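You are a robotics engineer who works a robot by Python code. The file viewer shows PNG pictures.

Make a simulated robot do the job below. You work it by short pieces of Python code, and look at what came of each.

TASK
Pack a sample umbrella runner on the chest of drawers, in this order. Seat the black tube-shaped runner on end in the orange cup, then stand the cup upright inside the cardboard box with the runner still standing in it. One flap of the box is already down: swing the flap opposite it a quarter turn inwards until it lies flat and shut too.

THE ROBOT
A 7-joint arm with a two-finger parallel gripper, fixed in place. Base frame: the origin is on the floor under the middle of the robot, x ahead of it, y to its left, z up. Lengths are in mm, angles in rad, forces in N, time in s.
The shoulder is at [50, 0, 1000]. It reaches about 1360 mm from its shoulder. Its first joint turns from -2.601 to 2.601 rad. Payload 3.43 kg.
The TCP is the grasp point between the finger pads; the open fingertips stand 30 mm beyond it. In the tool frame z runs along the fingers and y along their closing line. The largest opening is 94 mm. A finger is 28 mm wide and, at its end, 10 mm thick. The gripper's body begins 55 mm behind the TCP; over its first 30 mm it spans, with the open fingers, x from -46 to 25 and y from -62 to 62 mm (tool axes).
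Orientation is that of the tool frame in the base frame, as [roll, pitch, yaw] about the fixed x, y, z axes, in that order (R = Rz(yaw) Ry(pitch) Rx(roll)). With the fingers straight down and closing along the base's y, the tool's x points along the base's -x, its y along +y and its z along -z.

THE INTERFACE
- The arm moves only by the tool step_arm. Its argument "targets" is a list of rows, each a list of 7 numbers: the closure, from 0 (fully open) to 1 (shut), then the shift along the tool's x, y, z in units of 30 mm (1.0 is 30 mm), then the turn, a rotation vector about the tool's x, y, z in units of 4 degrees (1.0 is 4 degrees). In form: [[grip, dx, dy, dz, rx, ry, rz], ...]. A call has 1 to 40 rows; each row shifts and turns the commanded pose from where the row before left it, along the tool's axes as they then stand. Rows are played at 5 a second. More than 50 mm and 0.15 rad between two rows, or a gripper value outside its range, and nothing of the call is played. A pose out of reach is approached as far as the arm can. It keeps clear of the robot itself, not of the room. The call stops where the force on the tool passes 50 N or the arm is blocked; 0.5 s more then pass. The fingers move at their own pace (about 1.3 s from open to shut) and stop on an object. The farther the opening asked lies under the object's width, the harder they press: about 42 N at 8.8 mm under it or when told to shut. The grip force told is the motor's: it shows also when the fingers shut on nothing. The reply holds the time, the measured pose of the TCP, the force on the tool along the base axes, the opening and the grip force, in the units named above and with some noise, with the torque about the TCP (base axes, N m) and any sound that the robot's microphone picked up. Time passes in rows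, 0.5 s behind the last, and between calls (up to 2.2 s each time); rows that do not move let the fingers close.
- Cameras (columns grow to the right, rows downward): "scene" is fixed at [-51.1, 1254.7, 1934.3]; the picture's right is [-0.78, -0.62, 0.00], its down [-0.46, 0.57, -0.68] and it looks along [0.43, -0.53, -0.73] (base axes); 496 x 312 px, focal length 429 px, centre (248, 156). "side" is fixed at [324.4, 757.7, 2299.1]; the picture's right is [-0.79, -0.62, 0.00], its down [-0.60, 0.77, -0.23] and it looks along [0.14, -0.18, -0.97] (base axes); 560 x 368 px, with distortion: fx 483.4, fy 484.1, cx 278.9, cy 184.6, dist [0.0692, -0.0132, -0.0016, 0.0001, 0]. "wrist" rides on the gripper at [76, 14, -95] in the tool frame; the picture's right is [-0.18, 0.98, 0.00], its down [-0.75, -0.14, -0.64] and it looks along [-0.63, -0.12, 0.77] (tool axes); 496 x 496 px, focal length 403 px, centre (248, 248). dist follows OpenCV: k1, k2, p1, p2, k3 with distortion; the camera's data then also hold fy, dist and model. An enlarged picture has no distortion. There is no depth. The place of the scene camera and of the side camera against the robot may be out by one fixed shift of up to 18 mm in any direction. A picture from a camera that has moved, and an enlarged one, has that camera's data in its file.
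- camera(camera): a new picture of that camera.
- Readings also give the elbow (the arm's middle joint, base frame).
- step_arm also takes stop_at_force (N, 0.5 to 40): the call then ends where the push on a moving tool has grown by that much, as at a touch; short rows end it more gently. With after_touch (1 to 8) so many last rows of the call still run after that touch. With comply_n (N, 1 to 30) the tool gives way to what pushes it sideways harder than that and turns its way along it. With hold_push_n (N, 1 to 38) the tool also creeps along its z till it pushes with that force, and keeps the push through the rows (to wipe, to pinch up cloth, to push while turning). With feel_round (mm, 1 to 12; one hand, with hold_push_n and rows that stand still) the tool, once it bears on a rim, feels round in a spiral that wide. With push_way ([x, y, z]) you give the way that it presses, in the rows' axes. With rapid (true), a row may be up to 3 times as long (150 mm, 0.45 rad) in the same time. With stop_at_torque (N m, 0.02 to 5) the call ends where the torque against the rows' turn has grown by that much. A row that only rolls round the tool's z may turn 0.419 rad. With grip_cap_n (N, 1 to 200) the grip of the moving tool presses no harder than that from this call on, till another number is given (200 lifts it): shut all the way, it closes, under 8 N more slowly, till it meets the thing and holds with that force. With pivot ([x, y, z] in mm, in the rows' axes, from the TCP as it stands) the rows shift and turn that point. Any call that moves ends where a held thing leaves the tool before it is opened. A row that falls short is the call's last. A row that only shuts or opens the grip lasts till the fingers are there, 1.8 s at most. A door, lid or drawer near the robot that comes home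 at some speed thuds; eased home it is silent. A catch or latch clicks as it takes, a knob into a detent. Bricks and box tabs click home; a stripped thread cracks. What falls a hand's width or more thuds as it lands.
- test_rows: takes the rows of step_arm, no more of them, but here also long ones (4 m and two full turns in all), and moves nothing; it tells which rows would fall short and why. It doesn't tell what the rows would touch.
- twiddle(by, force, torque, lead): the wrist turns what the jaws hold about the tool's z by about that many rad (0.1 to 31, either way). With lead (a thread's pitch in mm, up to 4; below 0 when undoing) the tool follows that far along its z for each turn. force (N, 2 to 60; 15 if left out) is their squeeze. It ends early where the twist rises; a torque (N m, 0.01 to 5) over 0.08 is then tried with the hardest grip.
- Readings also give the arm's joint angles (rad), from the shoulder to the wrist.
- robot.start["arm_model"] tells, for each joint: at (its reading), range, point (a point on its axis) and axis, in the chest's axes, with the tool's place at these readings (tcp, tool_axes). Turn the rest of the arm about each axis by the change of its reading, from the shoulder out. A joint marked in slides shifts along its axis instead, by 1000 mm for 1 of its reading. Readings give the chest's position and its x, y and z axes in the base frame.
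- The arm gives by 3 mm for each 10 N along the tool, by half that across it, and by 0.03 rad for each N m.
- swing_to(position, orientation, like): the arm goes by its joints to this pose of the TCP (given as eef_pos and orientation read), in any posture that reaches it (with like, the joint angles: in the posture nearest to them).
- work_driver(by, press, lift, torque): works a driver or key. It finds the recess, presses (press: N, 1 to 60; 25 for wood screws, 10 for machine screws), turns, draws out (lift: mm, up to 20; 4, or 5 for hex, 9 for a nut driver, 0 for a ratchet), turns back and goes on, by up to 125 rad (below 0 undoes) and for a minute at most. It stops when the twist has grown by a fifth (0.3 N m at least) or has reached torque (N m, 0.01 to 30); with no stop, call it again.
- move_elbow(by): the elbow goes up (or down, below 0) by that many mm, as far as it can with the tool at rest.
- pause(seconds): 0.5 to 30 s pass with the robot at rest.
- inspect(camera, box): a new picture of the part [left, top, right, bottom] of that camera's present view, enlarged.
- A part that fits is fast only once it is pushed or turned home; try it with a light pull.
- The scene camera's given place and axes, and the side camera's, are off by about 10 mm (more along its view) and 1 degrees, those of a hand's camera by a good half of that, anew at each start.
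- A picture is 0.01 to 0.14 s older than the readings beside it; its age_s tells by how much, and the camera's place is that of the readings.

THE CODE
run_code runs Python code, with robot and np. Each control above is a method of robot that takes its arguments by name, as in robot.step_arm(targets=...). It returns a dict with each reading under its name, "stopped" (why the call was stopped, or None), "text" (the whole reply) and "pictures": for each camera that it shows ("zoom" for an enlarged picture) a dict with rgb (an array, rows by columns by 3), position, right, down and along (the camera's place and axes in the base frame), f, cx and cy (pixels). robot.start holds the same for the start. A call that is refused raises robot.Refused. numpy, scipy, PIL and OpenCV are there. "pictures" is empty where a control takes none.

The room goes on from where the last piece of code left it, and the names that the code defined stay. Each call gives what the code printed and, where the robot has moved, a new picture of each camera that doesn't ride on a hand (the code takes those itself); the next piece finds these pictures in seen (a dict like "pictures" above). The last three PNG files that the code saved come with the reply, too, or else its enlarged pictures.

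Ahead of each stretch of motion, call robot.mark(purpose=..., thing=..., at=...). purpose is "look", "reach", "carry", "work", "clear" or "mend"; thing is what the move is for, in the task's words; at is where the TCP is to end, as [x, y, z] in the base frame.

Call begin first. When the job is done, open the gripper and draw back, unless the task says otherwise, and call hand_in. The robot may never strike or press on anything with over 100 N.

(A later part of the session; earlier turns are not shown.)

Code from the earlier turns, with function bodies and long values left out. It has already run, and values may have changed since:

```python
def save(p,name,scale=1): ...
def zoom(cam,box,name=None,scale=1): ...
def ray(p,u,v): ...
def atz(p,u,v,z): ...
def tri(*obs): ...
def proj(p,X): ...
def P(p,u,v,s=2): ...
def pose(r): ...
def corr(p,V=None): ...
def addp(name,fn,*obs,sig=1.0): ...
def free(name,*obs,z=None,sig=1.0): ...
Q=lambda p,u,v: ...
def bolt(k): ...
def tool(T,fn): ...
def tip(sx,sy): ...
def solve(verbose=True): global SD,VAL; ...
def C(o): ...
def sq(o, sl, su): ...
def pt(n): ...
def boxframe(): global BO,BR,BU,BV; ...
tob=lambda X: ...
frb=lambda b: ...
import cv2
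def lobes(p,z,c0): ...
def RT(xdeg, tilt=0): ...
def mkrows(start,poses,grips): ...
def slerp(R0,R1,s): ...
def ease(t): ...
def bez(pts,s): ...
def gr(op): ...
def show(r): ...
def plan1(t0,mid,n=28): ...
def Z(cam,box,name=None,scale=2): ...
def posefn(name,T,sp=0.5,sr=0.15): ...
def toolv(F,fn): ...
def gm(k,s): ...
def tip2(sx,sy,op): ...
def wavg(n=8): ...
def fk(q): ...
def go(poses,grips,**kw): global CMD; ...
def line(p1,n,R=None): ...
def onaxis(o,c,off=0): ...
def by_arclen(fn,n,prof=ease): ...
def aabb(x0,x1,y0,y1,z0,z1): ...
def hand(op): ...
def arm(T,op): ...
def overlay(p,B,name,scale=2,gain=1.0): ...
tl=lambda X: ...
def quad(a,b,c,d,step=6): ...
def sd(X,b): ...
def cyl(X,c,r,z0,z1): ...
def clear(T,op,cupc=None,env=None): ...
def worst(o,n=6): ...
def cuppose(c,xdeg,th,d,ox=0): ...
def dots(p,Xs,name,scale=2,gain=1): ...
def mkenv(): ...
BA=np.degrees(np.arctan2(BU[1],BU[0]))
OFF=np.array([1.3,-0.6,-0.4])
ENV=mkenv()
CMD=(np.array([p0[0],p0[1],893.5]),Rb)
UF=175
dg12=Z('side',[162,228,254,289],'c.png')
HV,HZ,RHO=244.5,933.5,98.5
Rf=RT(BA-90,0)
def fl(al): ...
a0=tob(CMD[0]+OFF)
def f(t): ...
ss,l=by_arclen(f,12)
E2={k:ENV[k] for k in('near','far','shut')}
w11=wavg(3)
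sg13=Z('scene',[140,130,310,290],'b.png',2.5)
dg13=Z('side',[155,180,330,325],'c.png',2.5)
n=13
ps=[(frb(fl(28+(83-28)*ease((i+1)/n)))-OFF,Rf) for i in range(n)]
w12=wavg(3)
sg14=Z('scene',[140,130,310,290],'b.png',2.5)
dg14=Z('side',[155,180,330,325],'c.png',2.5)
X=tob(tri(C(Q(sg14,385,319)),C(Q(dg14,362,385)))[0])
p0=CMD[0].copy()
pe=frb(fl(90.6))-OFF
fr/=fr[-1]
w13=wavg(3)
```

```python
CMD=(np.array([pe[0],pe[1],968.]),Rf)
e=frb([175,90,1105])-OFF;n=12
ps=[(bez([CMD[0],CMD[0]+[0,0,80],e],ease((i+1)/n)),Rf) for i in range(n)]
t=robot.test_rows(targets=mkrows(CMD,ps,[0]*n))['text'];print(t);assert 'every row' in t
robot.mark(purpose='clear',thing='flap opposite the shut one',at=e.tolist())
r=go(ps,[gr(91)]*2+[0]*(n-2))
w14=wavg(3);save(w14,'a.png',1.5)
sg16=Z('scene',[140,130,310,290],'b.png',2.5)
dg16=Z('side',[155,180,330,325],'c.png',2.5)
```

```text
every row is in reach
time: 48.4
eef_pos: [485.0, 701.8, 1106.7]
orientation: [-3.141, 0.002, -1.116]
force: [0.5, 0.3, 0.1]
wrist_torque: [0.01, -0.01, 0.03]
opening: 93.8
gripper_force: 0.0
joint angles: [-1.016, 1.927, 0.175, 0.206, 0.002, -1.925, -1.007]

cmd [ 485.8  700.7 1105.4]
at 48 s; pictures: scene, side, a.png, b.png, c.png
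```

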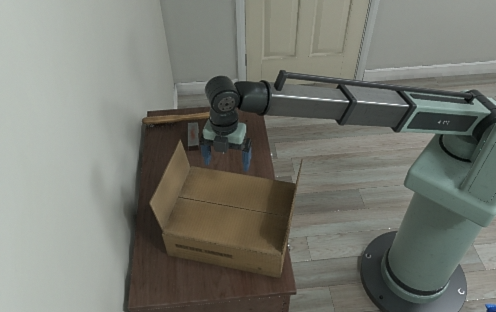

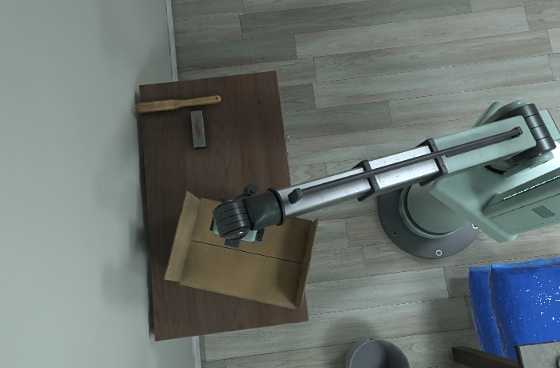

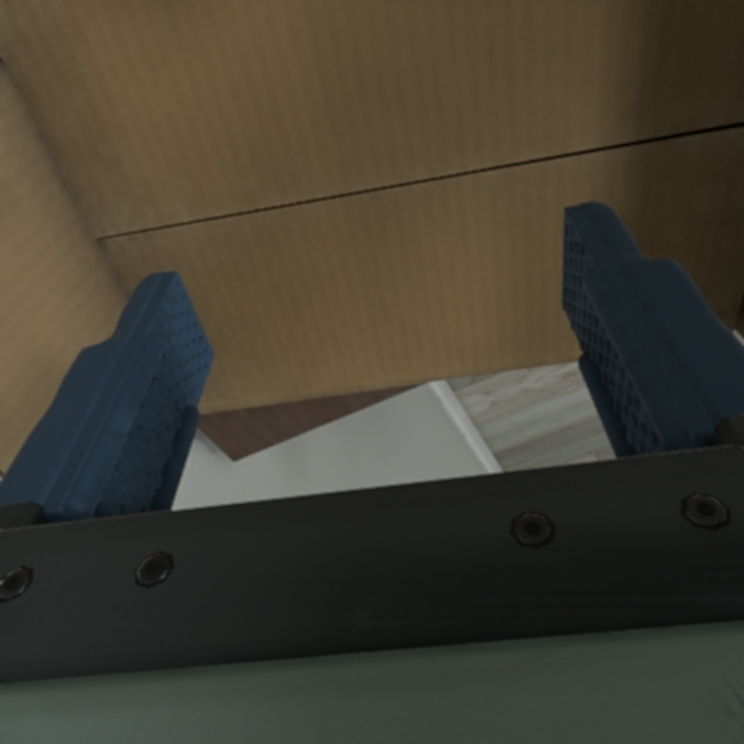

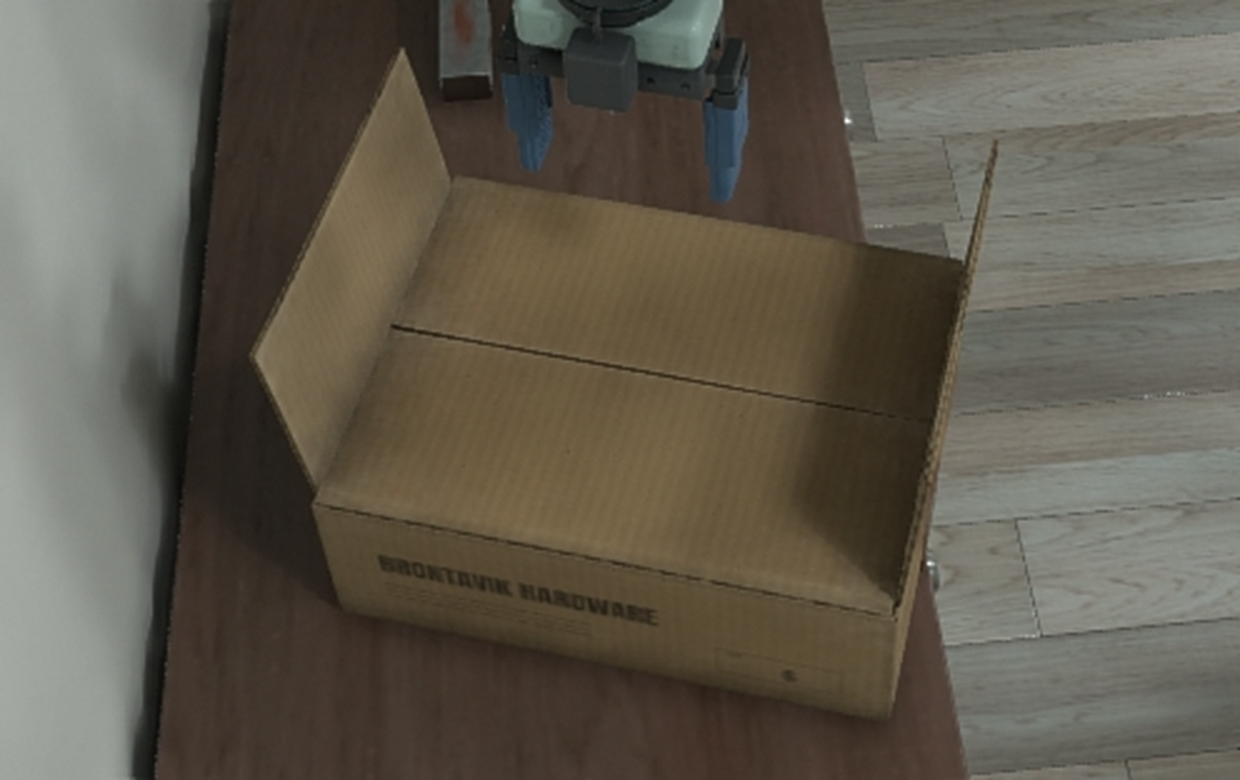

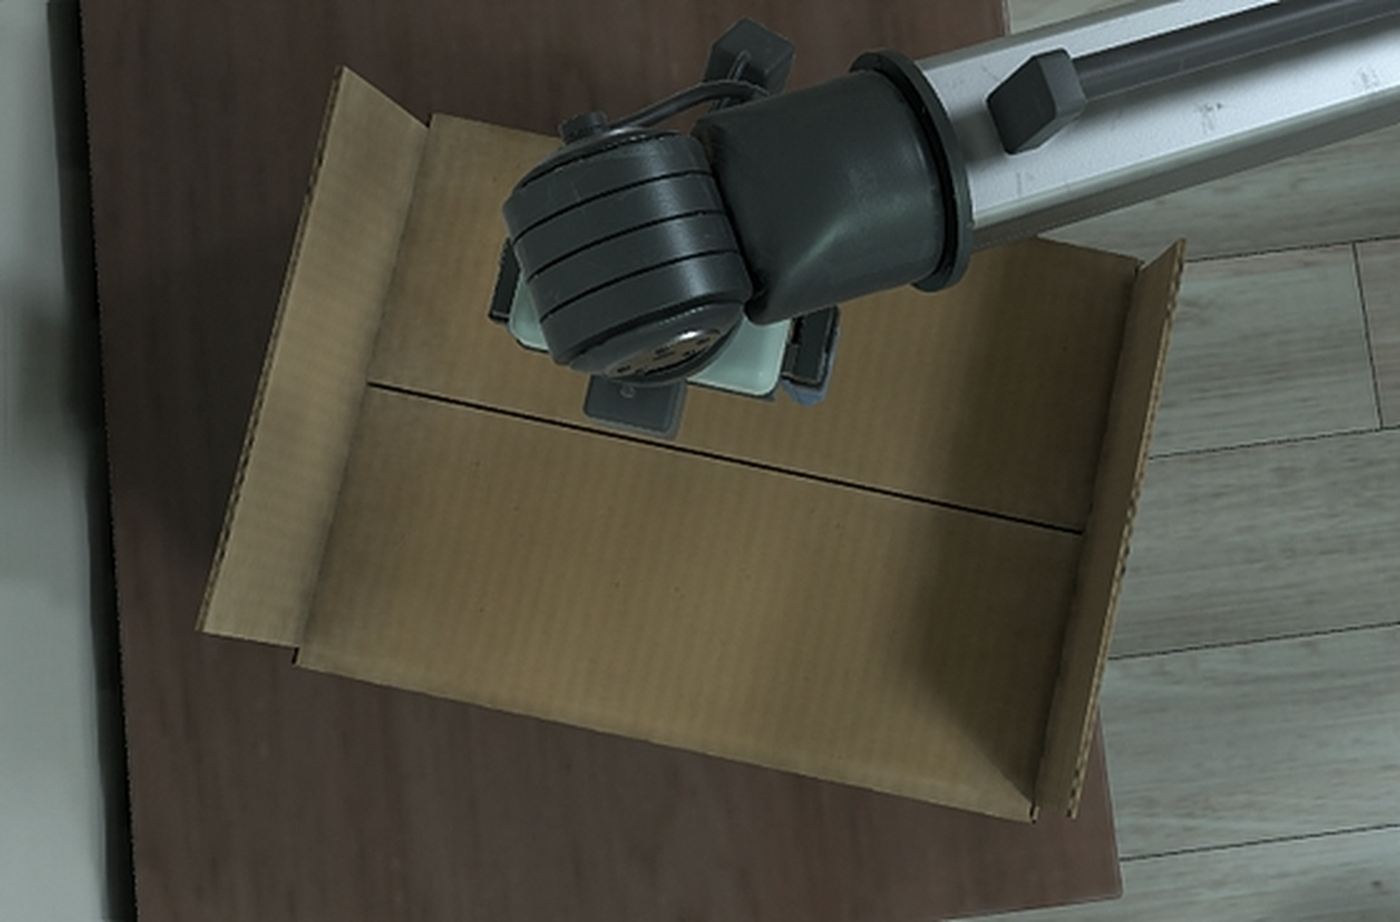

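```python
sg17=Z('scene',[155,172,245,230],'a.png')
dg17=Z('side',[162,218,254,279],'b.png')
sg18=Z('scene',[140,130,310,290])
print(np.abs(cv2.GaussianBlur(np.float32(sg18['rgb']),(0,0),1)-cv2.GaussianBlur(np.float32(sg16['rgb']),(0,0),1)).max())
print(tob(tri(C(Q(sg16,391,329)),C(Q(dg16,368,386)))[0]),tob(pt('eA')))
```

```text
2.444252
[318.3 125.7 937.3] [318.5 122.7 938.2]
at 48 s; pictures: a.png, b.png
```

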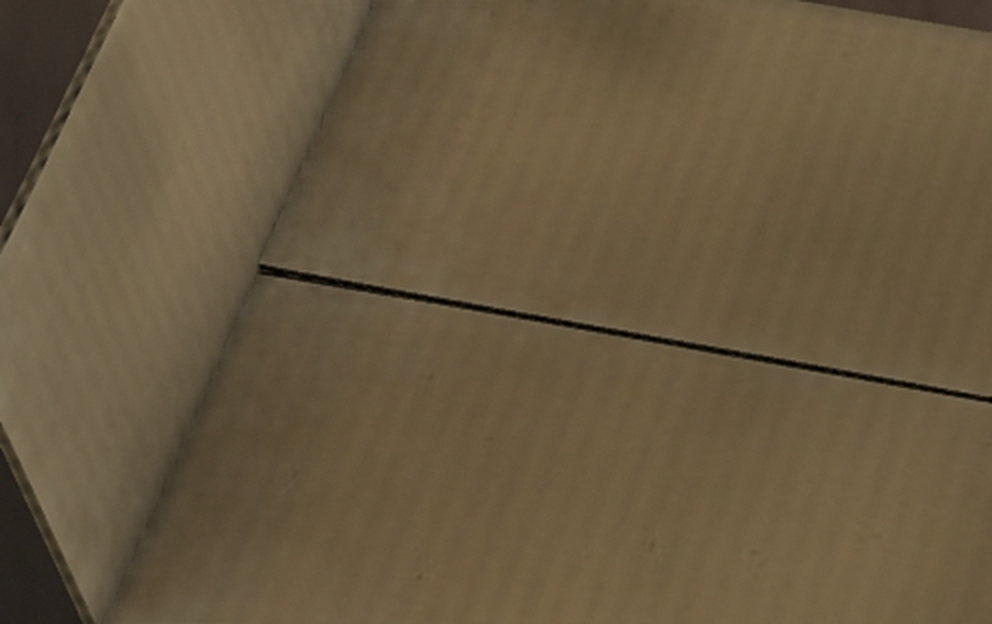

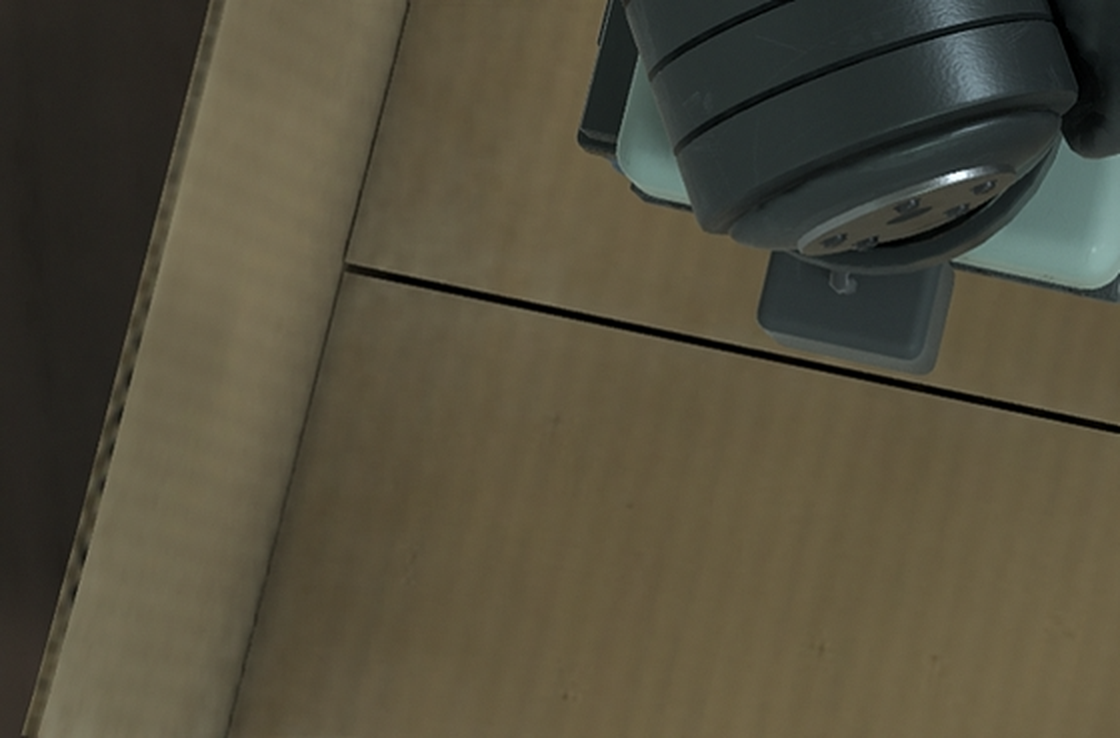

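Request:
hand_in()

```text
Handed in.
```

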